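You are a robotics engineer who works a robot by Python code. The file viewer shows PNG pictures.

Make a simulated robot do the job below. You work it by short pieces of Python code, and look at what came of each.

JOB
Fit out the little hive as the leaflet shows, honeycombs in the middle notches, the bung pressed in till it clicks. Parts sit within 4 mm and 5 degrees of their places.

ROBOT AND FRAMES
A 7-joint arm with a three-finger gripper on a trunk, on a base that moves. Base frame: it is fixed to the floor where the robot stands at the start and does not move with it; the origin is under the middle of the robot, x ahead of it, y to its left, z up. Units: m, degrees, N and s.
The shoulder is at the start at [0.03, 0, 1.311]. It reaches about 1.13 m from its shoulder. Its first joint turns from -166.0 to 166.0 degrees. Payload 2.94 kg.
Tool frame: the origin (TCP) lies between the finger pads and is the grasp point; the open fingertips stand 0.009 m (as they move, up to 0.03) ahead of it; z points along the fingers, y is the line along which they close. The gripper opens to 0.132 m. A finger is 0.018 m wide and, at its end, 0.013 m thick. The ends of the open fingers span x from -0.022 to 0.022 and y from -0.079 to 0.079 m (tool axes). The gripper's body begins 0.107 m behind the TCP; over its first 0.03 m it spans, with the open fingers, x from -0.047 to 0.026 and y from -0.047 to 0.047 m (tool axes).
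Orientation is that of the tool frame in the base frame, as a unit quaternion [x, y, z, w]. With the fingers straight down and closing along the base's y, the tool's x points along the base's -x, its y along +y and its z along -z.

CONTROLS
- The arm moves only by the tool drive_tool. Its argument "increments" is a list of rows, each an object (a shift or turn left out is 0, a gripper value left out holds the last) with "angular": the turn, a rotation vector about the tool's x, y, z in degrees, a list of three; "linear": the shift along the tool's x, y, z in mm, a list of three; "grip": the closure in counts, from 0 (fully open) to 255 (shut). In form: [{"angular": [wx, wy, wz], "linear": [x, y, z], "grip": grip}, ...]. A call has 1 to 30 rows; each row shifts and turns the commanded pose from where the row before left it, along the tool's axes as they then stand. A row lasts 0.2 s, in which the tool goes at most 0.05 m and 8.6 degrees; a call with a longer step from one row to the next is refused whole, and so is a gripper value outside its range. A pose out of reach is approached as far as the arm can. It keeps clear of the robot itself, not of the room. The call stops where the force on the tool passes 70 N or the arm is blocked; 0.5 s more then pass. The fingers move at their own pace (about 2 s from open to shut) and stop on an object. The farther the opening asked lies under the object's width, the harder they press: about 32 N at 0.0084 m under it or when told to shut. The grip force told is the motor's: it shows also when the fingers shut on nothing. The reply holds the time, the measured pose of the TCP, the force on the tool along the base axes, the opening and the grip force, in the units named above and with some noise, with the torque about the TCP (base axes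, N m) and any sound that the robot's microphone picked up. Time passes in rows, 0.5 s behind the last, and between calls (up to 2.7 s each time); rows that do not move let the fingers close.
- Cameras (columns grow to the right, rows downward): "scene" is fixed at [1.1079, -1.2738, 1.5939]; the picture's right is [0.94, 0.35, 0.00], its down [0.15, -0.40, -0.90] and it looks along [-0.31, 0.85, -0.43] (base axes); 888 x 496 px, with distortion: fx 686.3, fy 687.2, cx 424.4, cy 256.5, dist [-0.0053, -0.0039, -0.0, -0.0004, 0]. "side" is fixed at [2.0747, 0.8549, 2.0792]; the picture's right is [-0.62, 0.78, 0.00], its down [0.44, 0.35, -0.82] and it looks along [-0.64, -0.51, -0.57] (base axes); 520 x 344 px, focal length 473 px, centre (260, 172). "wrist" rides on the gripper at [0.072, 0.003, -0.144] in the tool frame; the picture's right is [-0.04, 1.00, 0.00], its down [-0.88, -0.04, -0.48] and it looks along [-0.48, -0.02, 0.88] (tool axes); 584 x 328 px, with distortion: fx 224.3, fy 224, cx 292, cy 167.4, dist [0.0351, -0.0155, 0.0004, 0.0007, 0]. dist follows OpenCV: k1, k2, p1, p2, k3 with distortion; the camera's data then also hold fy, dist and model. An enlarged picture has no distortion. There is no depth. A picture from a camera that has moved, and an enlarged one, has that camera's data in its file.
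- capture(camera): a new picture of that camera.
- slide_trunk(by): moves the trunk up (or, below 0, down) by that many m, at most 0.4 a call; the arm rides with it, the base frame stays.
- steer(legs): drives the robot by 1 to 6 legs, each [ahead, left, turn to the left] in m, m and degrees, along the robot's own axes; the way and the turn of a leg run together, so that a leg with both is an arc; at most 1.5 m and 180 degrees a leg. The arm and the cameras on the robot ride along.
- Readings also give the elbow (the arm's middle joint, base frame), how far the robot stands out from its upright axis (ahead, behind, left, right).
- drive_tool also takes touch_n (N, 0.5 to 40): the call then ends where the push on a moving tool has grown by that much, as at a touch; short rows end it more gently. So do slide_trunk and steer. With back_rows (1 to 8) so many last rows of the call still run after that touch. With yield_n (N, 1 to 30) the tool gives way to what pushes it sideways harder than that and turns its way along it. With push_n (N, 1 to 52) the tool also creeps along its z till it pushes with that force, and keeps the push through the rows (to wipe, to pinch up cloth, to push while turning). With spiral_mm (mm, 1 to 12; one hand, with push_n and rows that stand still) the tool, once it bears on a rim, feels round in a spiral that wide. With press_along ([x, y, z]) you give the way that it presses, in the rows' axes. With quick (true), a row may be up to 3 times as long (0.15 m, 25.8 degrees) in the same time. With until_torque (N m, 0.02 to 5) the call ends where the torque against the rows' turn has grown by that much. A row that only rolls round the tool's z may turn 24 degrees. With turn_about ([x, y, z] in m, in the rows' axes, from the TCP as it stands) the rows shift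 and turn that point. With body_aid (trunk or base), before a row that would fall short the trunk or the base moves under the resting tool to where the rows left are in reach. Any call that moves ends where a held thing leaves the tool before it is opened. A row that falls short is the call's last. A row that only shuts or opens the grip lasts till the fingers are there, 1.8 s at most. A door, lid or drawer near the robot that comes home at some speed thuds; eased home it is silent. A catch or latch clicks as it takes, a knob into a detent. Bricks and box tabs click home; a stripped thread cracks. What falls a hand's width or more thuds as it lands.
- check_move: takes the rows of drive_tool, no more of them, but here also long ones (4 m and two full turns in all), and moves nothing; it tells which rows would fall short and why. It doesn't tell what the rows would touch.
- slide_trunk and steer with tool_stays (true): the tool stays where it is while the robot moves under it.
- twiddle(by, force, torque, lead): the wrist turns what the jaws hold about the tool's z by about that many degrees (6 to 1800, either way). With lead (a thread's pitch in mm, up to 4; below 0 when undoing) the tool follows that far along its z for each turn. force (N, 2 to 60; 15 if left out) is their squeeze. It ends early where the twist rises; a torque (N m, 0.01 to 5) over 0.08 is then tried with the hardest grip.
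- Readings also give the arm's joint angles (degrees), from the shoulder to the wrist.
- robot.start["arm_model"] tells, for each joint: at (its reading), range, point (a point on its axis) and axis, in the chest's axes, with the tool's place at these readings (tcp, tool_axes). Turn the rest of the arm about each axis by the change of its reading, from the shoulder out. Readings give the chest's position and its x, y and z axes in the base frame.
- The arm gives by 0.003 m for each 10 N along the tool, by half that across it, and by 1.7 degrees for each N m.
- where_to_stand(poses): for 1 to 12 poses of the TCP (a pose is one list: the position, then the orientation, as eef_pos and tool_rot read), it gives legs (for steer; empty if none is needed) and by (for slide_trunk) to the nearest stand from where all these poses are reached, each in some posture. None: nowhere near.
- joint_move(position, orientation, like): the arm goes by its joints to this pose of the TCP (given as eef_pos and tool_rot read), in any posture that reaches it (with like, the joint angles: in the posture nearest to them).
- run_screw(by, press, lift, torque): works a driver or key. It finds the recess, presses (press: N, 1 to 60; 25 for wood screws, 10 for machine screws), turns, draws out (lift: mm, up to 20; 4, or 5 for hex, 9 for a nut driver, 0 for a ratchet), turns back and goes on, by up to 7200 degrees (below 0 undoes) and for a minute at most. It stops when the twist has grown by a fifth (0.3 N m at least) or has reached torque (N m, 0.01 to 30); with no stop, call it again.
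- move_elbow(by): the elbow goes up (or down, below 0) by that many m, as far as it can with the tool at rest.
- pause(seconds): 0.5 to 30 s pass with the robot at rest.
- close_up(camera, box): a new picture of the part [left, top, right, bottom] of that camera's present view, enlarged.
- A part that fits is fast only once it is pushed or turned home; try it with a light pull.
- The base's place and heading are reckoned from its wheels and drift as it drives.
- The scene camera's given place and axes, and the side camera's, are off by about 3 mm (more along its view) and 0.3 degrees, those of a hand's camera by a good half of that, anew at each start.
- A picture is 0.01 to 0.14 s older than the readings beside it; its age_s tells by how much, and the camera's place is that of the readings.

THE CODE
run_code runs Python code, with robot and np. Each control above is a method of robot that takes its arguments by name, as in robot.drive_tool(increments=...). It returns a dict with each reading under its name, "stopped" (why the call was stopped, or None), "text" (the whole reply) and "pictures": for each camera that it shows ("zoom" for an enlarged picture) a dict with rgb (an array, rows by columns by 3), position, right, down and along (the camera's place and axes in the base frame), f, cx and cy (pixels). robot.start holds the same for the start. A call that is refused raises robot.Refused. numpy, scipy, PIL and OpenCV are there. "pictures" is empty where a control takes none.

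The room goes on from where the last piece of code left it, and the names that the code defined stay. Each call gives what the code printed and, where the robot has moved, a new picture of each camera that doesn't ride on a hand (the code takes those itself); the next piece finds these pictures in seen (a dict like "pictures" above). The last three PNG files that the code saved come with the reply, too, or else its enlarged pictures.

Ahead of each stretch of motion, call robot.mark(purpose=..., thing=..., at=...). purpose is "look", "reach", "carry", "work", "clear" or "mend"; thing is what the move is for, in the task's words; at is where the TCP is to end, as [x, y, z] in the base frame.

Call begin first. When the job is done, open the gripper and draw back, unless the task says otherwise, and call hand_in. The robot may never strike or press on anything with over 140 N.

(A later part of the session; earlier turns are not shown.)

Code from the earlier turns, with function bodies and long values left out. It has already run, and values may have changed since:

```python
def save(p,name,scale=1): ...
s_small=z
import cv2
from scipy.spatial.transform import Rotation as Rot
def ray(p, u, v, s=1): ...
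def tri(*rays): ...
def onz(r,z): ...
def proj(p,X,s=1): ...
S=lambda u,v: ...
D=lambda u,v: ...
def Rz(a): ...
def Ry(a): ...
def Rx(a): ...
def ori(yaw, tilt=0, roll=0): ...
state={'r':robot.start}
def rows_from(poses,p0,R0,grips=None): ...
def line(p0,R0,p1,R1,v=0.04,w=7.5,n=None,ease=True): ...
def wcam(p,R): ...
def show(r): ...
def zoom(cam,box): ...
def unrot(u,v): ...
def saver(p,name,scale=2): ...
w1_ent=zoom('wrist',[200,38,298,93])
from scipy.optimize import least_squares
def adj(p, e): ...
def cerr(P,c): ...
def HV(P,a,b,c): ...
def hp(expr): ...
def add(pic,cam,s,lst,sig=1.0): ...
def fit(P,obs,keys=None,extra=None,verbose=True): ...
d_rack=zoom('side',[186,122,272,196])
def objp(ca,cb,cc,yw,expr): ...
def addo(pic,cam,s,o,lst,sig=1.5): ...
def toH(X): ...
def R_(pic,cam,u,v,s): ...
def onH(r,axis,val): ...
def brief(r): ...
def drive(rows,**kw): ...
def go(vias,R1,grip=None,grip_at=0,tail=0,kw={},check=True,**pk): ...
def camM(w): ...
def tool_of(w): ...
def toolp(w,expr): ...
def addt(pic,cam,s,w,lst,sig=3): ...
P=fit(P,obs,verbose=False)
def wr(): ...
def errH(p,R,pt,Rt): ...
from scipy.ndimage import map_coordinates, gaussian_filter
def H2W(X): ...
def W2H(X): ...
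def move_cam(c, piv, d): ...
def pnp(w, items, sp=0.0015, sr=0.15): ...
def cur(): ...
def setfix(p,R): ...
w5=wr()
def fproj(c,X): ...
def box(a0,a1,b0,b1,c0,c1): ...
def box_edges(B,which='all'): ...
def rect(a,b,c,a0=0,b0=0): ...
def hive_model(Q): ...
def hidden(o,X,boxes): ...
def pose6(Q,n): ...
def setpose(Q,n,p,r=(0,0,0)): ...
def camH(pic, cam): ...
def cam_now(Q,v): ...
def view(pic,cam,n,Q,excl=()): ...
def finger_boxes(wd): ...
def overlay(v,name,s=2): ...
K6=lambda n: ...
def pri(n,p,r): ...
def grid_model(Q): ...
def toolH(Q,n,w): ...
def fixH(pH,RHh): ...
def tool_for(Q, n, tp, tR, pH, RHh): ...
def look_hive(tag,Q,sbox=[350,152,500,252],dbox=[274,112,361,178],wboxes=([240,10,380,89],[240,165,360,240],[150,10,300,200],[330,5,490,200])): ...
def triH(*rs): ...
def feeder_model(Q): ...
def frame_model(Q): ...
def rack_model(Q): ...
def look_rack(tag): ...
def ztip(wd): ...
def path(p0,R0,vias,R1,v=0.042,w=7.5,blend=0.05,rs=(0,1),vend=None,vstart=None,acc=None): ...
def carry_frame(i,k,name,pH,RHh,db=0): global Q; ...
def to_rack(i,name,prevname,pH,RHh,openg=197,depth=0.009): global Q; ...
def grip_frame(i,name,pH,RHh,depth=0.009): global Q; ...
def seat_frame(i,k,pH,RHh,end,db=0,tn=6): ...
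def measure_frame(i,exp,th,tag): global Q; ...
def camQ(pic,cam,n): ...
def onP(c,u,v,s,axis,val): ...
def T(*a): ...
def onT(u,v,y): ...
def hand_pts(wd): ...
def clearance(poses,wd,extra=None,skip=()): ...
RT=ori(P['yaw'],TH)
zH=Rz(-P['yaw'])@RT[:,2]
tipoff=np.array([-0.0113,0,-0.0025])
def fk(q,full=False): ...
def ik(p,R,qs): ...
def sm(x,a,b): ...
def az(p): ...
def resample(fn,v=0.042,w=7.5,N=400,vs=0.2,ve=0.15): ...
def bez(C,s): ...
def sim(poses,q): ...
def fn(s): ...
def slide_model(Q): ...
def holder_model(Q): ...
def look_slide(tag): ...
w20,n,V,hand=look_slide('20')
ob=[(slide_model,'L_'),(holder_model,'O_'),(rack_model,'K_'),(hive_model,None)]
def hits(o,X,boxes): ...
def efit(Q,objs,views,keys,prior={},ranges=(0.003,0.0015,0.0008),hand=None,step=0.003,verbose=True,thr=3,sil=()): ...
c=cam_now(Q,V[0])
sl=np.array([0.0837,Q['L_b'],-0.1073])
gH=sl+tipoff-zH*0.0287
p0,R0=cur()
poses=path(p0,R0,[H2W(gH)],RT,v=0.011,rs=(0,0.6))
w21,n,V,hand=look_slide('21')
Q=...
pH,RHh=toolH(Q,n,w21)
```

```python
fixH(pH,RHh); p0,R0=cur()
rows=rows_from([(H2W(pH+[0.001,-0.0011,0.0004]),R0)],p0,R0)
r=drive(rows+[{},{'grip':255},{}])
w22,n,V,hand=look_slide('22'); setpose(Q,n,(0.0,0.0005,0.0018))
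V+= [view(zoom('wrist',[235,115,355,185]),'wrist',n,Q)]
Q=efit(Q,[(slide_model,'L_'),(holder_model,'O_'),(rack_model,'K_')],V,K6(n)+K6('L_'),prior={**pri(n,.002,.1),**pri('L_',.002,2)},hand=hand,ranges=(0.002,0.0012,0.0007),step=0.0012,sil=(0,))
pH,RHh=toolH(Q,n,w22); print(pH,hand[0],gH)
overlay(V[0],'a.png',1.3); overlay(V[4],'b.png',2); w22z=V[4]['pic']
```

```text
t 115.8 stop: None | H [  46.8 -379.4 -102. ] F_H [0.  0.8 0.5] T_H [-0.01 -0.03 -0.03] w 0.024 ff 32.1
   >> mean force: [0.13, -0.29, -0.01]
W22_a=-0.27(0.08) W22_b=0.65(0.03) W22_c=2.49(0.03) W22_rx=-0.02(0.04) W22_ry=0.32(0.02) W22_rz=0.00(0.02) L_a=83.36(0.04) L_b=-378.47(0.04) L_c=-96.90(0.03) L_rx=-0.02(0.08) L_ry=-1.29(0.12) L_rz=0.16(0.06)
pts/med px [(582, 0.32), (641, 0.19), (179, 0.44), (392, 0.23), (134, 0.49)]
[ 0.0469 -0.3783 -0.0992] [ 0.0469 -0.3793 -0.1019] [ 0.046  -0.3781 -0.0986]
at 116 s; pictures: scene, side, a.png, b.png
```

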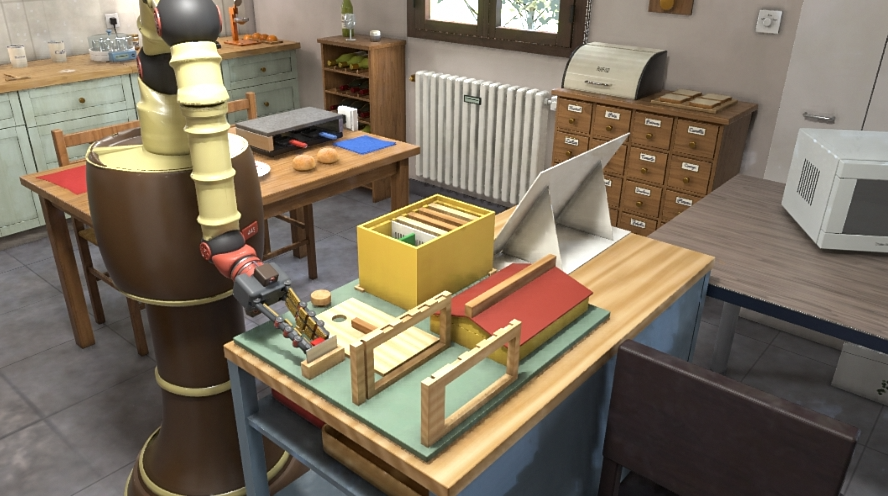

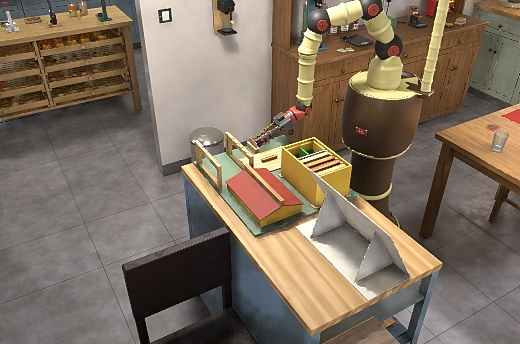

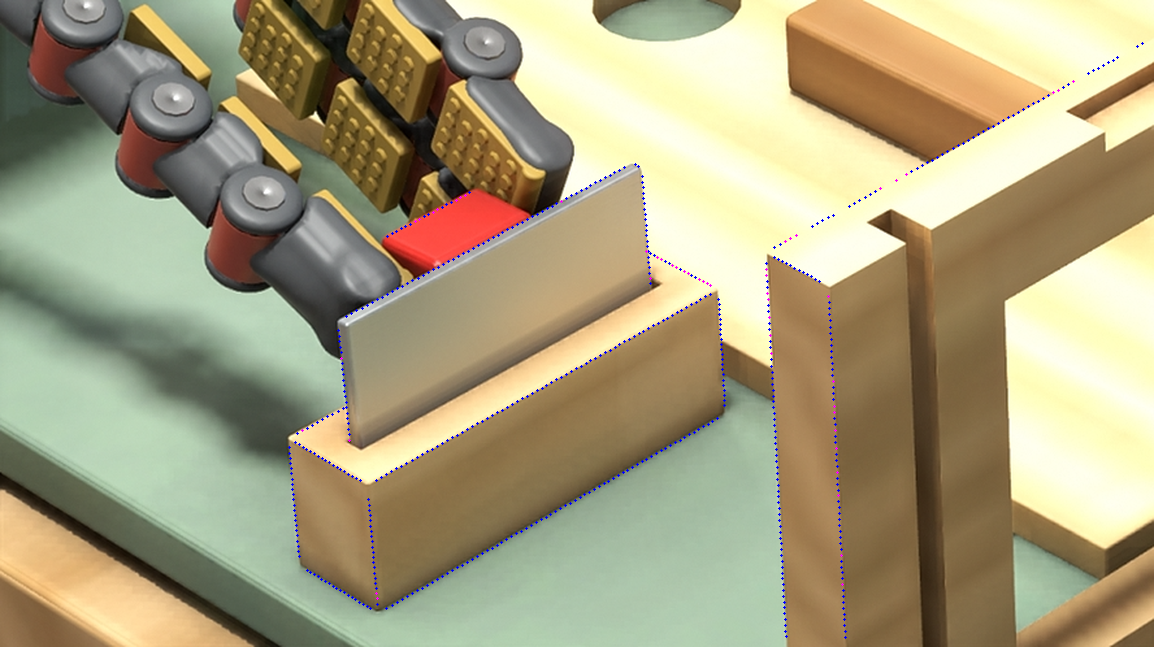

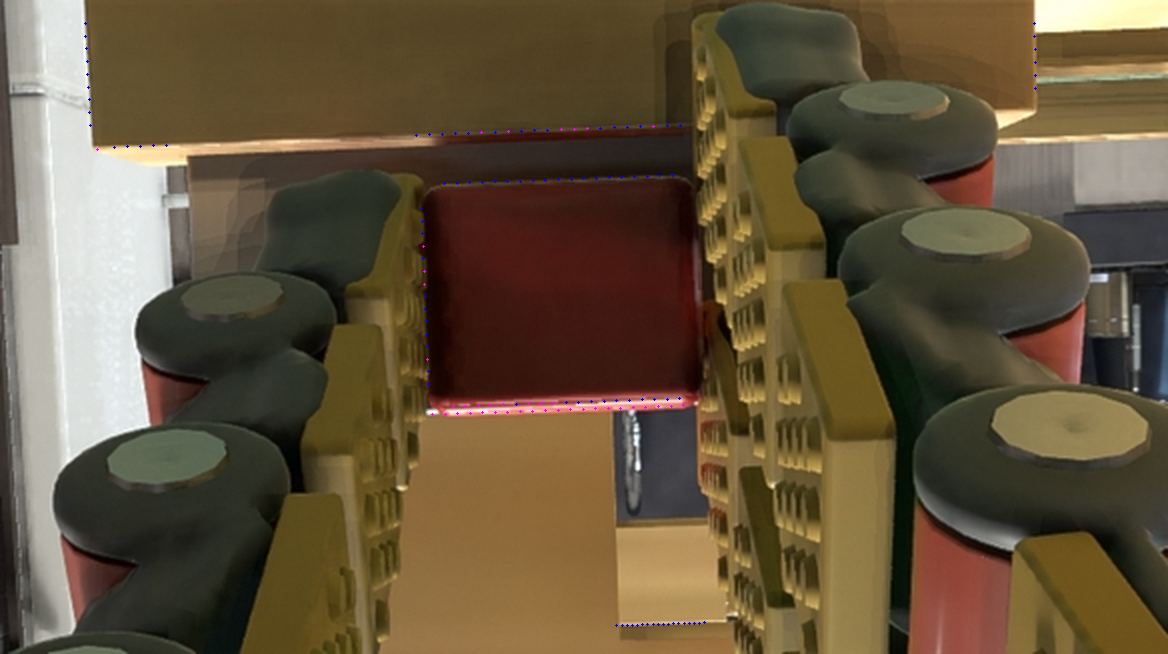

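```python
fixH(pH,RHh); p0,R0=cur(); lp,lR=pose6(Q,'L_'); L_in=(RHh.T@(lp-pH),RHh.T@lR)
ex=np.array([L_in[0]+L_in[1]@[a,b,c] for a in (0,-0.0024) for b in (-.035,0,.035) for c in (0,-.045)])
pe,Re=tool_for(Q,'L_',(-0.098,0.06,0.066),np.eye(3),pH,RHh); eH=W2H(pe); print(eH)
poses=path(p0,R0,[H2W(pH+[0,0,0.16]),H2W([0.02,-0.16,0.085]),H2W([-0.06,0.0,0.085]),pe],Re,v=0.036,blend=[(0.115,0.11),0.09,0.08],rs=(0.2,0.9),vstart=0.004)
print(len(poses),clearance(poses[1:],0.024,ex))
print(np.c_[np.round(W2H([p for p,_ in poses])*1000),sim(poses,np.array(state['r']['joint angles']))])
rows=rows_from(poses,p0,R0); print(robot.check_move(increments=rows)['text'])
```

```text
[-0.1345  0.0602  0.0645]
20 {'hive': (0.0238, 17), 'mat': (0.0425, 0), 'rack': (0.1105, 0), 'roof': (0.1159, 7), 'bung': (0.1056, 0), 'board': (0.0241, 0), 'leaf': (0.1011, 17), 'robot': (0.0874, 3)}
[[  47. -378.  -88.   42.   31.   60.   87.  -20.  -65.    0.    0.]
 [  47. -378.  -64.   42.   27.   60.   90.  -21.  -64.    1.    0.]
 [  47. -377.  -29.   42.   22.   59.   94.  -21.  -62.    2.    0.]
 [  46. -369.    5.   41.   17.   57.   98.  -20.  -60.    3.    0.]
 [  44. -351.   35.   38.   13.   56.  102.  -18.  -58.    3.    0.]
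 [  40. -324.   57.   34.    9.   56.  105.  -14.  -56.    2.    0.]
 [  36. -291.   69.   29.    7.   55.  108.   -8.  -56.    1.    0.]
 [  32. -257.   74.   24.    5.   55.  109.   -2.  -56.    0.    0.]
 [  27. -222.   78.   18.    4.   55.  110.    4.  -56.   -1.    0.]
 [  20. -187.   81.   12.    4.   55.  111.   10.  -56.   -2.    0.]
 [  10. -154.   83.    6.    4.   54.  111.   17.  -56.   -4.    0.]
 [  -2. -121.   84.    1.    4.   54.  112.   23.  -56.   -5.    0.]
 [ -16.  -88.   85.   -5.    4.   53.  112.   30.  -56.   -6.    0.]
 [ -32.  -57.   85.  -11.    4.   53.  112.   36.  -57.   -7.    0.]
 [ -50.  -27.   83.  -17.    5.   52.  112.   43.  -58.   -8.    0.]
 [ -72.    1.   80.  -23.    6.   52.  112.   49.  -58.   -9.    0.]
 [ -95.   26.   75.  -28.    7.   52.  112.   54.  -59.   -9.    0.]
 [-115.   44.   70.  -33.    8.   51.  111.   59.  -60.   -9.    0.]
 [-128.   55.   66.  -36.    9.   51.  111.   61.  -61.   -9.    0.]
 [-134.   60.   65.  -37.    9.   51.  111.   63.  -61.   -9.    0.]]
every row is in reach
at 116 s; pictures: scene, side
```

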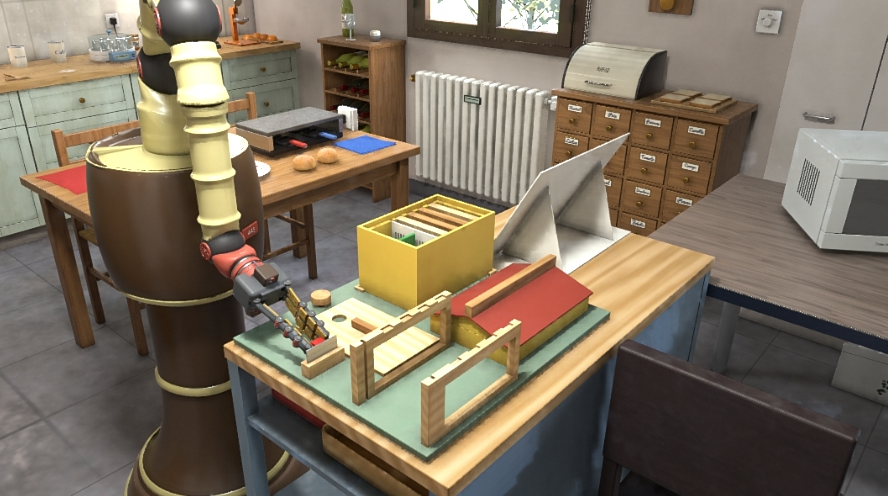

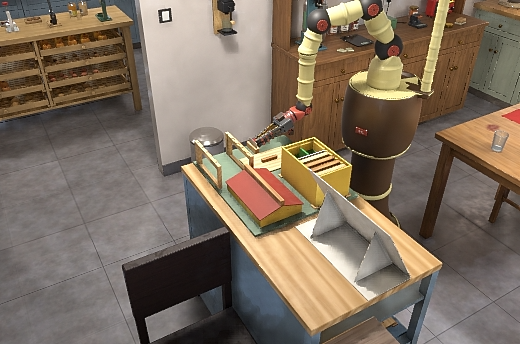

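```python
robot.mark(purpose='carry',thing='entrance slide',at=list(H2W([-0.122,0.06,-0.096])))
r=drive(rows+[{},{}]); print(r['joint angles'],errH(*cur(),pe,Re))
w23,n,V,hand=look_hive('23',Q,sbox=[350,150,470,230],dbox=[305,122,375,168],wboxes=([230,80,360,160],[100,0,480,200]))
V[1]['excl']=[]
saver(V[0]['pic'],'a.png',1.3); saver(V[1]['pic'],'b.png',2); saver(V[3]['pic'],'c.png',2)
```

```text
t 121.1 stop: None | H [-136.1   59.6   61.8] F_H [ 0.3  0.9 -0.2] T_H [-0.02  0.    0.04] w 0.024 ff 31.8
   >> mean force: [0.05, 0.01, -0.49]
[-37.1, 8.0, 53.9, 109.7, 62.6, -61.8, -8.2] (array([-1.5, -0.3, -3.1]), array([-0.05, -0.58, -0.16]))
at 121 s; pictures: scene, side, a.png, b.png, c.png
```

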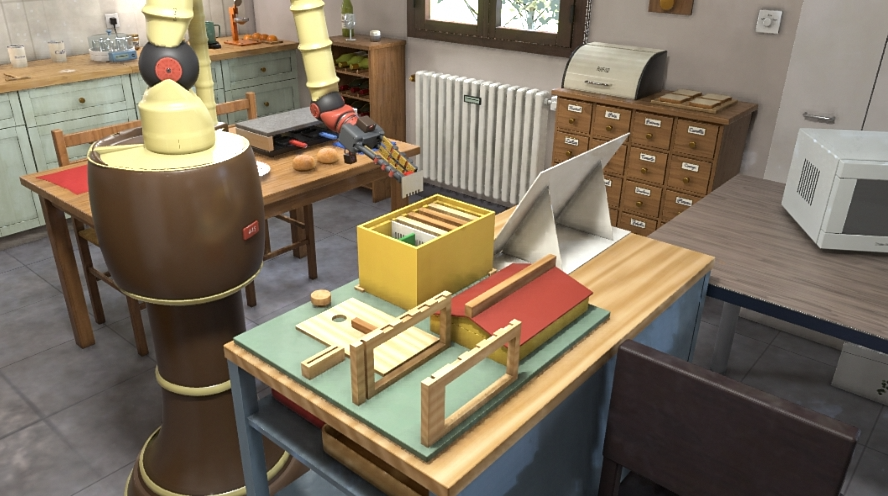

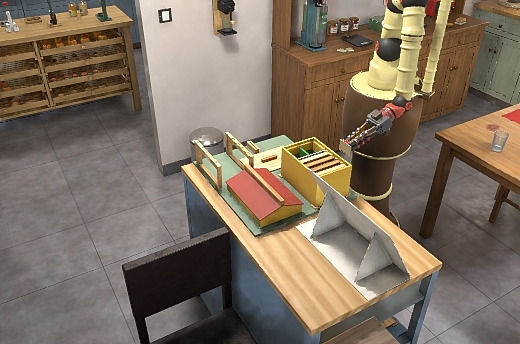

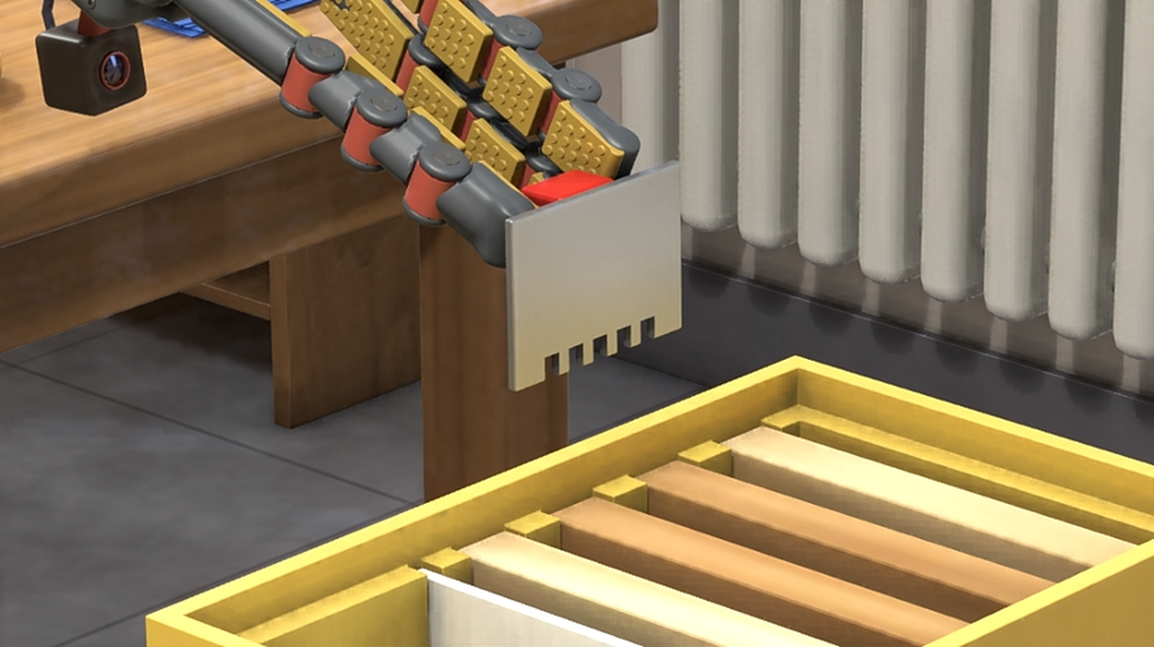

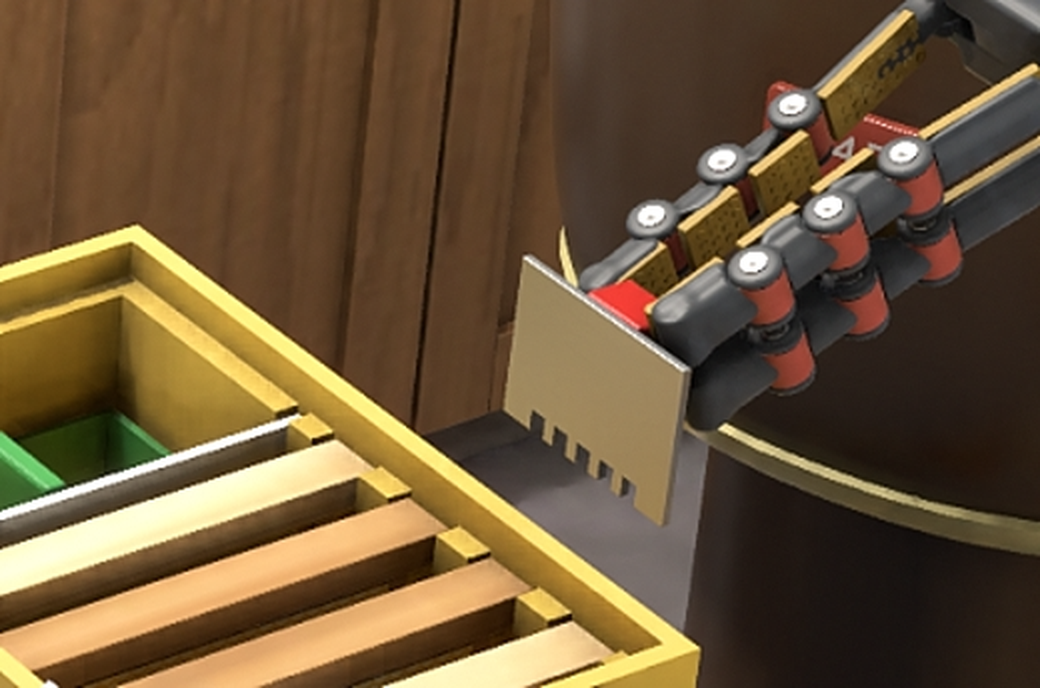

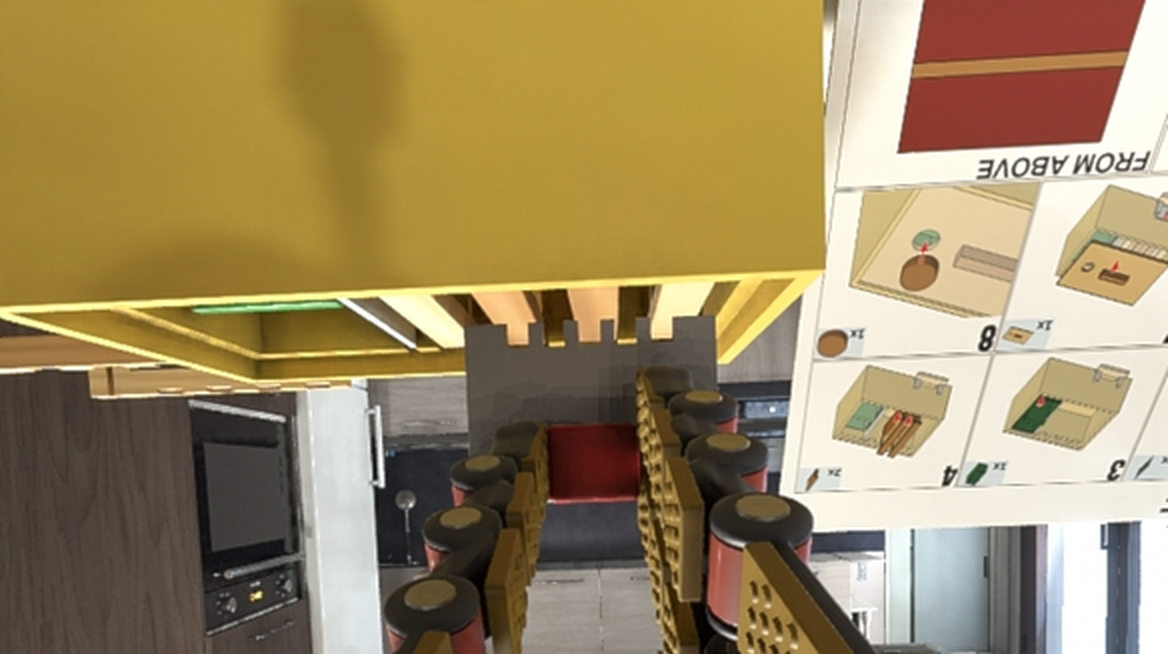

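```python
def slide_model(Q):
    W,t,H,kw,kd,k0,k1=[Q[k] for k in ('sW','st','sH','kW','kD','k0','k1')]
    Bx=[box(-t,0,-W,W,-H,0),box(-t-kd,-t,-kw,kw,-k1,-k0)]
    E=[e for e in box_edges(Bx[0]) if not (e[0][2]<-0.03 and e[1][2]<-0.03 and abs(e[0][1]-e[1][1])>0.01)]
    for a in (-t,0):
        for s in (-1,1): E.append(((a,s*W,-H),(a,s*0.0235,-H)))
    return E+[e for e in box_edges(Bx[1]) if e[0][0]<-t-0.001 and e[1][0]<-t-0.001 and abs(e[0][1]-e[1][1])>0.01],Bx
setpose(Q,n,(0,0.0005,0.002)); hp_=hand[0]+[0,0.0005,0.002]
setpose(Q,'L_',hp_+hand[1]@L_in[0],Rot.from_matrix(hand[1]@L_in[1]).as_euler('xyz',degrees=True)); Q['sH']=0.0475
fob=[(hive_model,None),(slide_model,'L_'),(grid_model,'G_')]+[(frame_model,f'R{j}_') for j in range(4)]
Q=efit(Q,fob,V,K6(n)+K6('L_')+['sH'],prior={**pri(n,.002,.1),**pri('L_',.003,2)},hand=hand,ranges=(0.003,0.002,0.001),step=0.0012,sil=(1,))
Q=efit(Q,fob,V,K6(n)+K6('L_')+['sH','sW','st'],prior={**pri(n,.002,.1),**pri('L_',.003,2),'st':0.0002},hand=hand,ranges=(0.001,0.0007),step=0.0012,sil=(1,))
pH,RHh=toolH(Q,n,w23); lp,lR=pose6(Q,'L_'); L_in2=(RHh.T@(lp-pH),RHh.T@lR)
print(pH,hand[0],L_in[0],L_in2[0],Rot.from_matrix(L_in[1].T@L_in2[1]).as_rotvec(degrees=True))
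overlay(V[0],'a.png',1.3); overlay(V[2],'b.png',2)
```

```text
W23_a=1.13(0.08) W23_b=0.00(0.05) W23_c=2.01(0.03) W23_rx=0.01(0.01) W23_ry=0.03(0.01) W23_rz=-0.01(0.02) L_a=-98.24(0.05) L_b=60.00(0.05) L_c=64.57(0.03) L_rx=-0.02(0.05) L_ry=-0.36(0.08) L_rz=-0.12(0.05) sH=49.76(0.05)
pts/med px [(2242, 0.31), (1942, 0.18), (1252, 0.37), (2119, 0.27)]
W23_a=1.24(0.08) W23_b=0.08(0.05) W23_c=2.00(0.03) W23_rx=0.00(0.01) W23_ry=0.03(0.01) W23_rz=-0.04(0.02) L_a=-98.11(0.07) L_b=59.97(0.04) L_c=64.45(0.03) L_rx=-0.02(0.05) L_ry=-0.35(0.08) L_rz=-0.16(0.06) sH=49.59(0.05) sW=34.55(0.04) st=2.71(0.09)
pts/med px [(2244, 0.31), (1942, 0.17), (1265, 0.35), (2130, 0.27)]
[-0.1346  0.0605  0.0627] [-0.136   0.0599  0.0614] [-0.0166 -0.      0.0325] [-0.0166 -0.0002  0.0325] [ 0.0212  0.1673 -0.0423]
at 121 s; pictures: a.png, b.png
```

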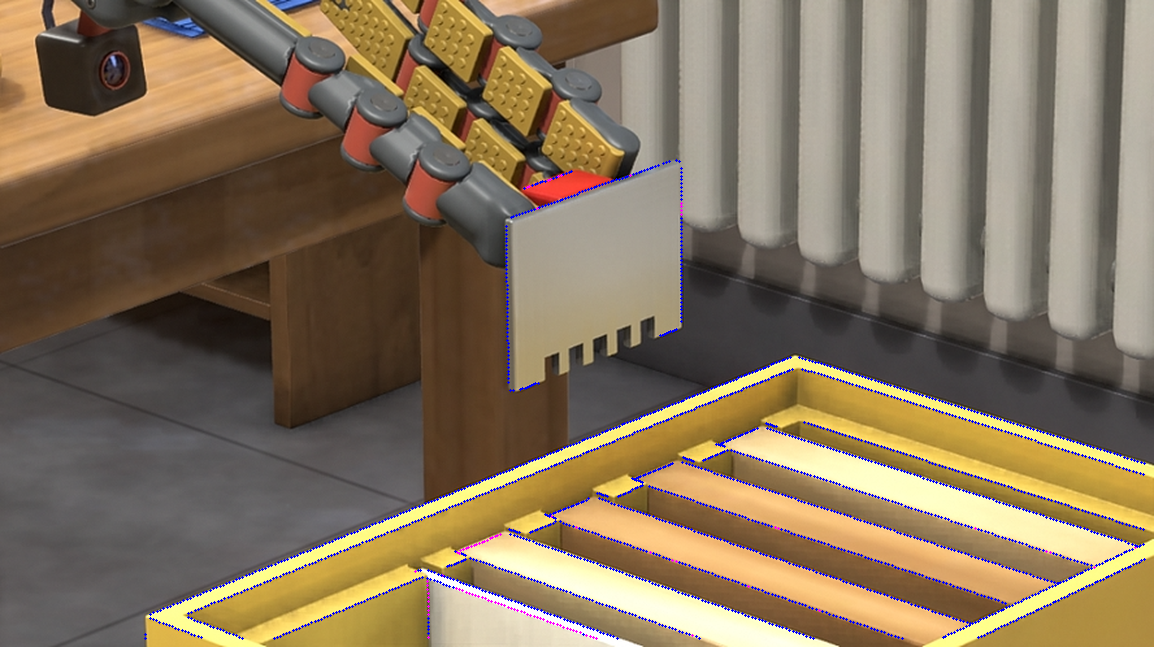

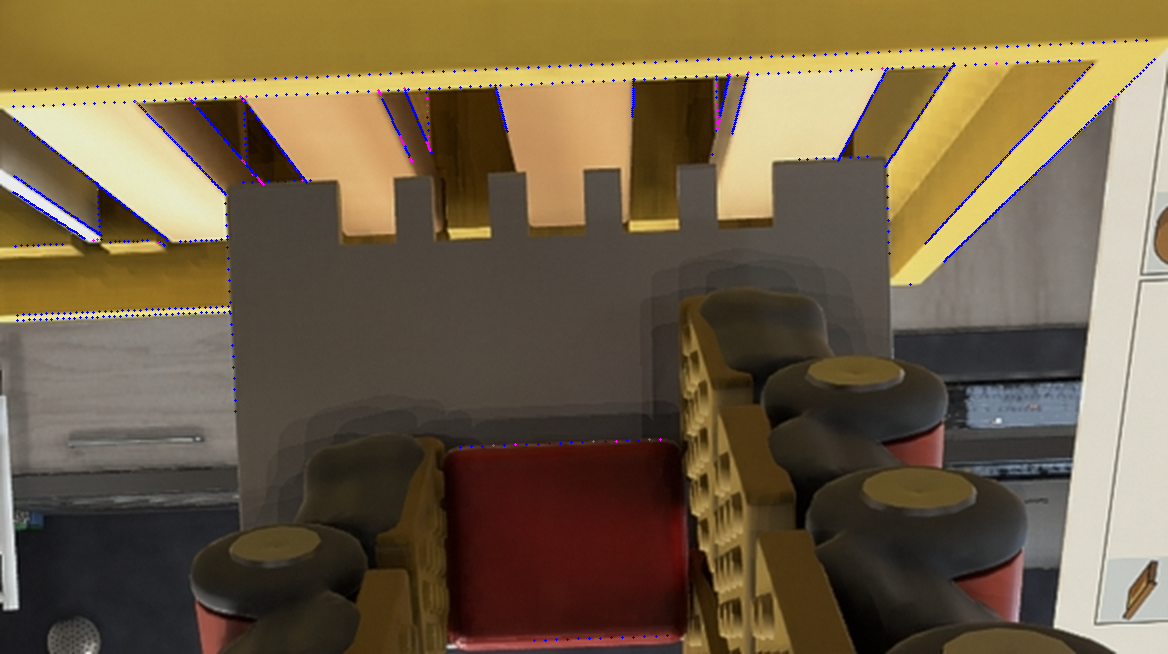

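```python
def rails_model(Q):
    A=Q['A']; bc,bi,bo,bl,d0,d1,c1,c0=[Q[k] for k in ('ybc','ybi','ybo','ybl','yd0','yd1','yc1','yc0')]; Bx=[];E=[]
    for s in (-1,1):
        lo,hi=sorted([bc+s*bi,bc+s*bo]); Bx.append(box(-A-d0,-A,lo,hi,c0,c1))
        lo,hi=sorted([bc+s*bl,bc+s*bo]); Bx.append(box(-A-d1,-A-d0,lo,hi,c0,c1))
        E+=[((-A-d1,lo,c0),(-A-d1,lo,c1)),((-A-d1,hi,c0),(-A-d1,hi,c1)),((-A-d1,lo,c1),(-A-d1,hi,c1)),((-A-d1,lo,c0),(-A-d1,hi,c0))]
        E+=[((-A,bc+s*bo,c1),(-A-d1,bc+s*bo,c1)),((-A,bc+s*bi,c1),(-A,bc+s*bo,c1))]
    Bx.append(box(-A-0.0228,-A,bc-0.0445,bc+0.0445,c0-0.008,c0))
    return E,Bx
Q.update(ybc=0.060,ybi=0.0357,ybo=0.0417,ybl=0.029,yd0=0.0041,yd1=0.0069,yc1=-0.1,yc0=-0.137)
Vr=[view(w1_ent,'wrist','W1_',Q)]
Q=efit(Q,[(hive_model,None),(rails_model,None)],Vr,['ybc','ybo','ybl','yc1','yc0','yd1'],prior={'yd1':0.0003},ranges=(0.001,0.0007),step=0.001)
fixH(pH,RHh); p0,R0=cur()
pt,Rt=tool_for(Q,'L_',(-0.0885,Q['ybc'],-0.092+Q['sH']),np.eye(3),pH,RHh); th=W2H(pt)
r=go([H2W([pH[0]+0.003,th[1],-0.005]),pt],Rt,v=0.025,blend=0.03,rs=(0,0.6),tail=3)
def look_front(tag):
    global Q
    w=wr(); n='W'+tag+'_'; setpose(Q,n,(0.001,0.0002,0.0018)); p,R=cur(); hand=(W2H(p),Rz(-P['yaw'])@R,state['r']['grip_width'])
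    V=[view(zoom('wrist',b),'wrist',n,Q) for b in ([225,40,355,150],[0,0,300,280],[250,0,450,280])]+[view(zoom('scene',[300,170,420,270]),'scene','S_',Q)]
    tp,tR=tool_of(w)
    def rel(Q):
        pH,RHh=toolH(Q,n,w); return pH+RHh@L_in2[0],RHh@L_in2[1]
    Q=efit(Q,[(hive_model,None),(rails_model,None)],V[:3],K6(n),prior={**pri(n,.002,.1)},hand=hand,ranges=(0.003,),step=0.0015,verbose=False)
    lp,lR=rel(Q); setpose(Q,'L_',lp,Rot.from_matrix(lR).as_euler('xyz',degrees=True))
    Q=efit(Q,[(hive_model,None),(rails_model,None),(slide_model,'L_')],V[:3],K6(n)+K6('L_'),prior={**pri(n,.002,.1),**pri('L_',.001,.3)},hand=hand,ranges=(0.002,0.001,0.0007),step=0.0012,sil=(2,))
    lp,lR=rel(Q); print('slide by hand pose',lp*1000,Rot.from_matrix(lR).as_euler('xyz',degrees=True),'tool',toolH(Q,n,w)[0],hand[0])
    overlay(V[0],'a.png',2); return (*toolH(Q,n,w),V)
pH,RHh,V=look_front('24'); overlay(V[1],'b.png',2)
```

```text
ybc=59.55(0.03) ybo=41.76(0.04) ybl=28.77(0.03) yc1=-99.03(0.11) yc0=-136.07(0.17) yd1=7.61(0.08)
pts/med px [(236, 0.22)]
t 123.1 stop: None | H [-127.    57.7  -46.5] F_H [ 0.1 -0.5 -0.5] T_H [ 0.04 -0.02  0.  ] w 0.024 ff 31.5
   >> mean force: [0.15, 0.12, -0.37]
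   rows 10 err mm(H) [-1.4 -1.9 -2.8] deg(H) [-0.08  0.19  0.05]
W24_a=-0.87(0.08) W24_b=-0.94(0.05) W24_c=4.31(0.07) W24_rx=0.24(0.02) W24_ry=0.02(0.06) W24_rz=0.32(0.03) L_a=-84.28(0.49) L_b=56.48(0.11) L_c=-42.61(0.10) L_rx=0.33(0.09) L_ry=1.47(0.20) L_rz=0.23(0.29)
pts/med px [(309, 0.28), (561, 0.27), (445, 0.25)]
slide by hand pose [-89.5529  57.4874 -41.6872] [0.1574 0.2603 0.3743] tool [-0.126   0.0577 -0.0431] [-0.1264  0.058  -0.0468]
at 123 s; pictures: scene, side, a.png, b.png
```

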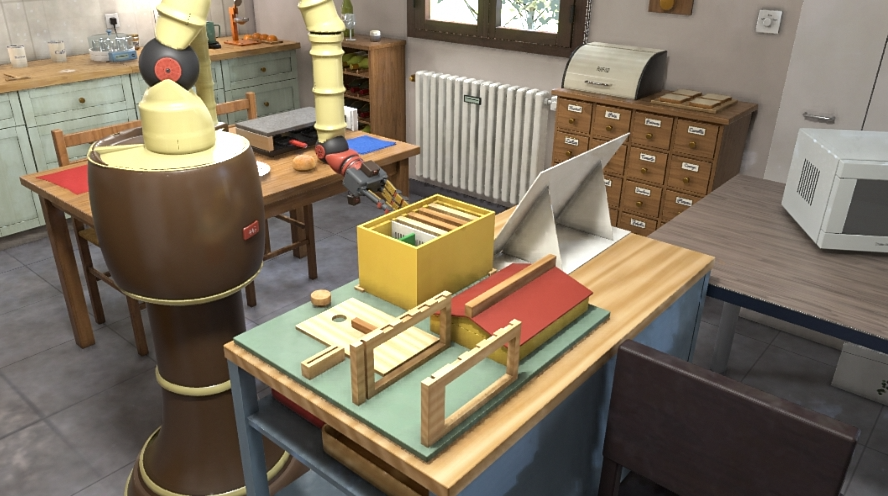

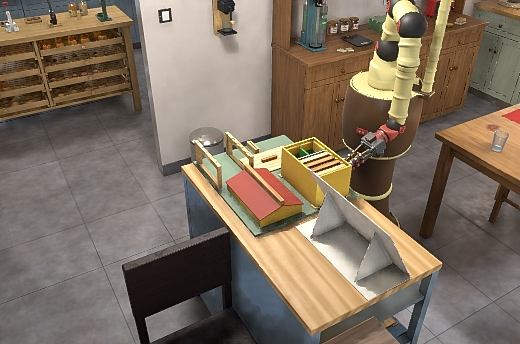

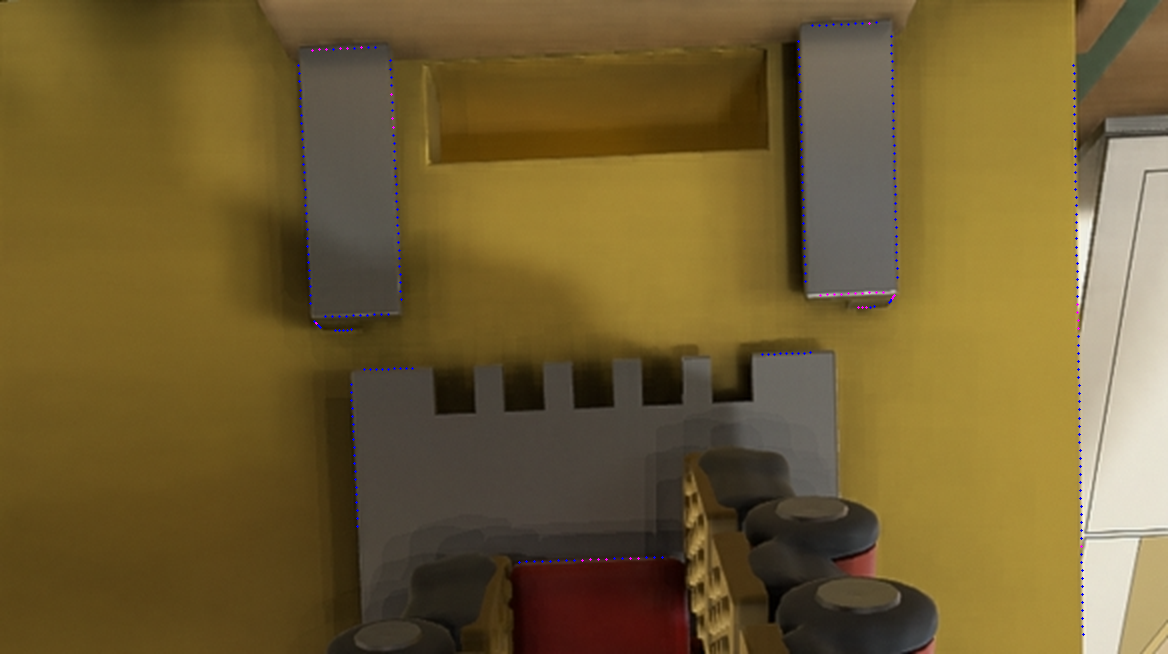

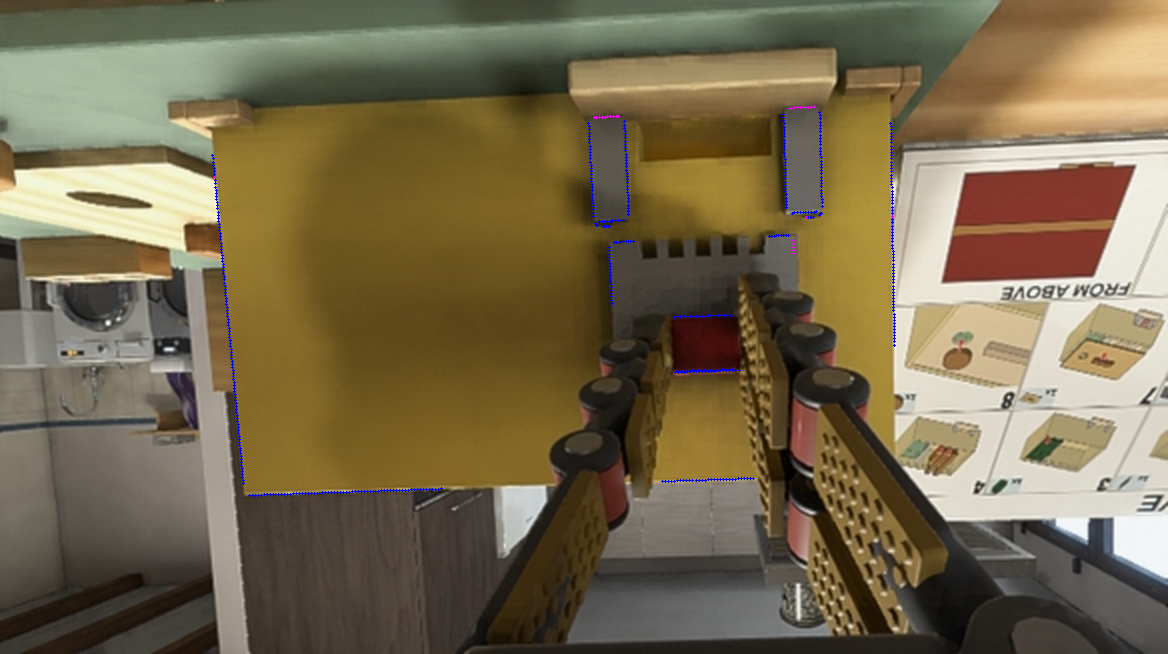

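```python
def slide_to(pH,RHh,a,b,cb):
    setpose(Q,'L_',pH+RHh@L_in2[0],Rot.from_matrix(RHh@L_in2[1]).as_euler('xyz',degrees=True))
    return tool_for(Q,'L_',(a,b,cb+Q['sH']),np.eye(3),pH,RHh)
fixH(pH,RHh); p0,R0=cur(); ab=-Q['A']-0.0008
poses=[slide_to(pH,RHh,ab-0.001,Q['ybc']-0.0004,-0.093),slide_to(pH,RHh,ab,Q['ybc'],-0.0955)]
r=drive(rows_from(poses,p0,R0)+[{},{},{}],touch_n=3)
pH,RHh,V=look_front('25')
```

```text
t 124.3 stop: None | H [-122.2   61.3  -52.7] F_H [-1.9 -1.1 -0.1] T_H [-0.05  0.09  0.07] w 0.024 ff 31.9
   >> mean force: [-1.73, 0.52, -0.18]
W25_a=0.68(0.07) W25_b=-1.58(0.04) W25_c=3.65(0.06) W25_rx=0.21(0.02) W25_ry=0.17(0.06) W25_rz=0.12(0.03) L_a=-85.80(0.29) L_b=59.75(0.10) L_c=-46.63(0.07) L_rx=-0.17(0.10) L_ry=-0.03(0.16) L_rz=0.08(0.29)
pts/med px [(309, 0.31), (557, 0.26), (433, 0.23)]
slide by hand pose [-85.9766  59.8511 -46.8768] [-0.2838  0.112   0.049 ] tool [-0.1224  0.0602 -0.0484] [-0.1225  0.0615 -0.0525]
at 124 s; pictures: scene, side, a.png
```

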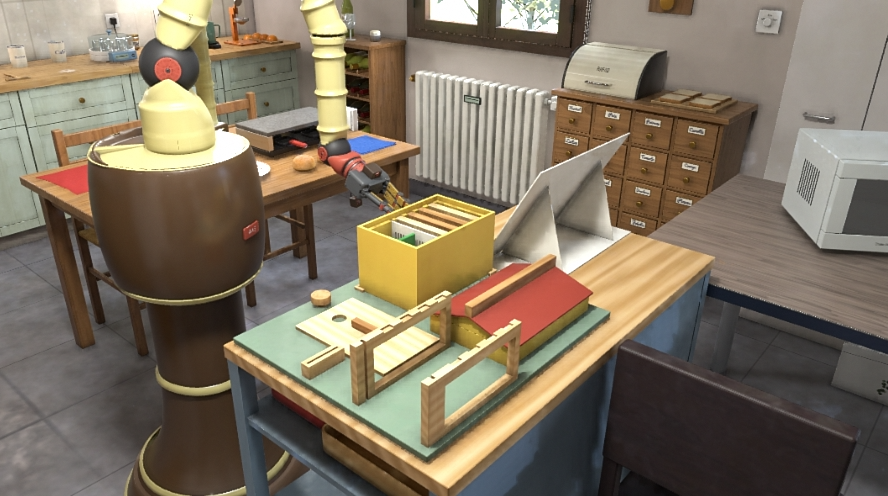

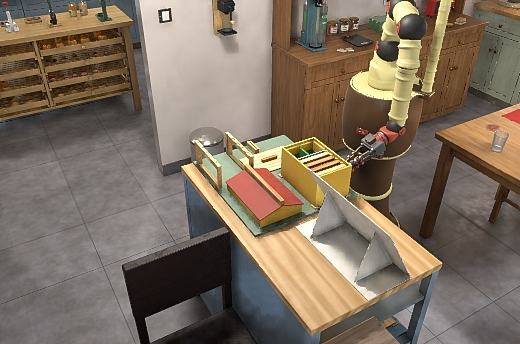

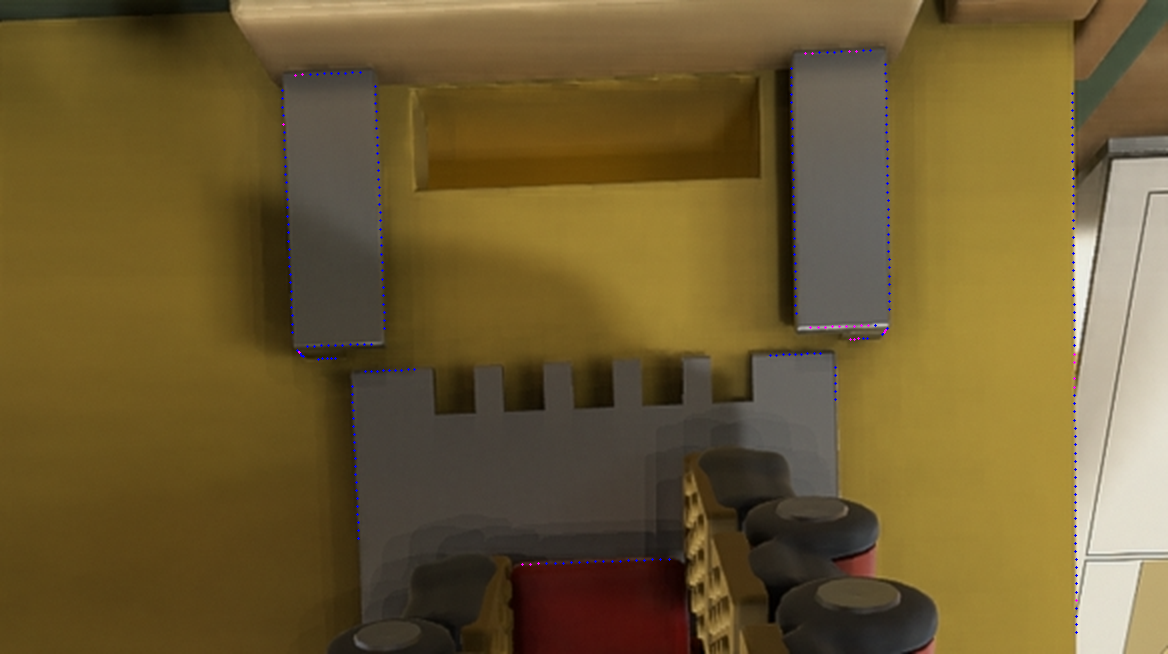

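```python
fixH(pH,RHh); p0,R0=cur()
ds=[0.002,0.004,0.006,0.009,0.014,0.02,0.026,0.032,0.036,0.038,0.040,0.0415,0.043]
poses=[(H2W(pH+[-0.0002-0.0003*min(1,max(0,d-0.006)/0.01),-0.0002,-d]),R0) for d in ds]
r=drive(rows_from(poses,p0,R0),touch_n=5)
pH,RHh,V=look_front('26')
```

```text
t 127.8 stop: stopped in row 13: the force on the tool changed by as much as was asked; the commanded pose now lies on the row's line, as far along as the tool got | H [-122.7   59.4  -92.5] F_H [-1.1  0.3  0.5] T_H [0.02 0.09 0.06] w 0.024 ff 32.5
   >> stopped in row 13: the force on the tool changed by as much as was asked; the commanded pose now lies on the row's line, as far along as the tool got
W26_a=0.70(0.07) W26_b=-0.49(0.05) W26_c=3.71(0.06) W26_rx=0.05(0.05) W26_ry=0.02(0.07) W26_rz=0.14(0.03) L_a=-82.47(0.69) L_b=59.50(1.00) L_c=-86.90(0.11) L_rx=0.22(0.24) L_ry=0.56(0.28) L_rz=-0.08(0.30)
pts/med px [(140, 0.31), (274, 0.2), (181, 0.33)]
slide by hand pose [-85.9995  59.5426 -86.4179] [-0.1206 -0.1867 -0.0179] tool [-0.1224  0.0599 -0.0881] [-0.1228  0.0598 -0.0923]
at 128 s; pictures: scene, side, a.png
```

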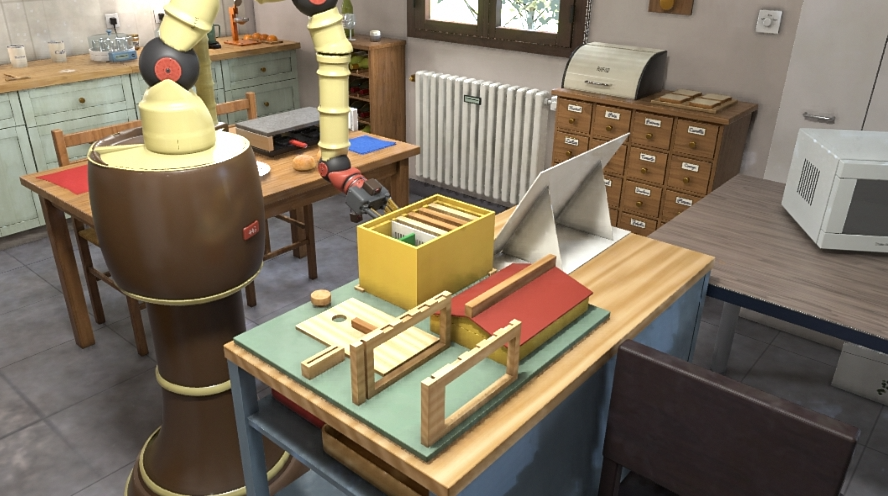

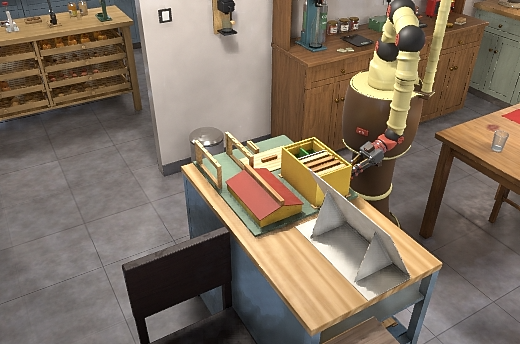

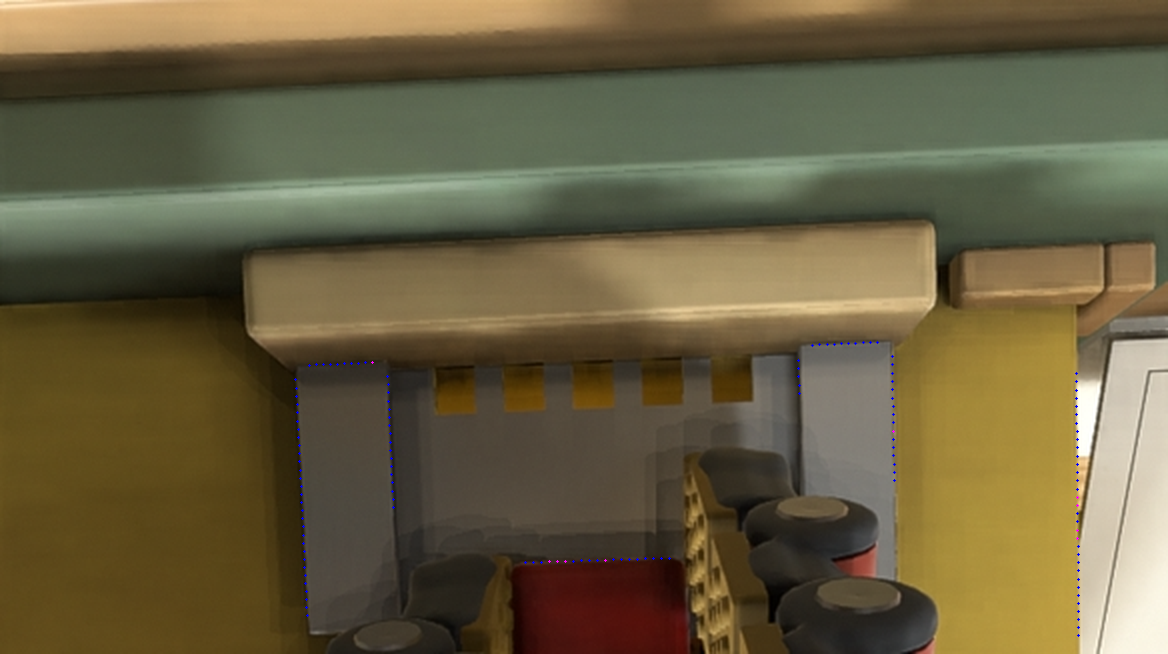

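```python
pH_last,RH_last=pH,RHh
def circle(r,c,a0=0,b0=0,n=24):
    t=np.linspace(0,2*np.pi,n+1); k=np.stack([a0+r*np.cos(t),b0+r*np.sin(t),c+0*t],1); return [(k[i],k[i+1]) for i in range(n)]
def board_model(Q):
    # origin: middle of the top face; long axis along x, the hole toward -x
    L,W,t,hl,hw,hh,ha,ho,hr,hb=[Q[k] for k in ('bL','bW','bt','bhl','bhw','bhh','bha','bo','br','bob')]
    Bx=[box(-L,L,-W,W,-t,0),box(ha-hl,ha+hl,-hw,hw,0,hh)]
    return box_edges(Bx[0])+box_edges(Bx[1])+circle(hr,0,ho,hb,n=32),Bx
s_b=zoom('scene',[285,280,450,385]); d_b=zoom('side',[225,130,300,180])
cS=camQ(s_b,'scene','S_'); cD=camQ(d_b,'side','D_'); cW=camQ(w5,'wrist','W5_')
saver(s_b,'a.png',1.4); saver(d_b,'b.png',2)
print('handle',T((camQ(s_small,'scene','S_'),935,306,1.5),(camQ(d_rack,'side','D_'),1214,392,2.5)),T((camQ(s_small,'scene','S_'),903,323,1.5),(camQ(d_rack,'side','D_'),1197,374,2.5)))
print('far end',onP(camQ(d_rack,'side','D_'),1043,449,2.5,2,-0.129), 'hole',onP(camQ(s_small,'scene','S_'),823,313,1.5,2,-0.1433),onP(camQ(s_small,'scene','S_'),774,316,1.5,2,-0.1433))
```

```text
handle (array([  29. , -244.4, -125.2]), array([0.5, 0.5])) (array([  28.9, -257.9, -124.7]), array([0., 0.]))
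far end [ 106.3 -247.4 -129. ] hole [ -17.3 -249.5 -143.3] [ -27.2 -260.7 -143.3]
at 128 s; pictures: a.png, b.png
```

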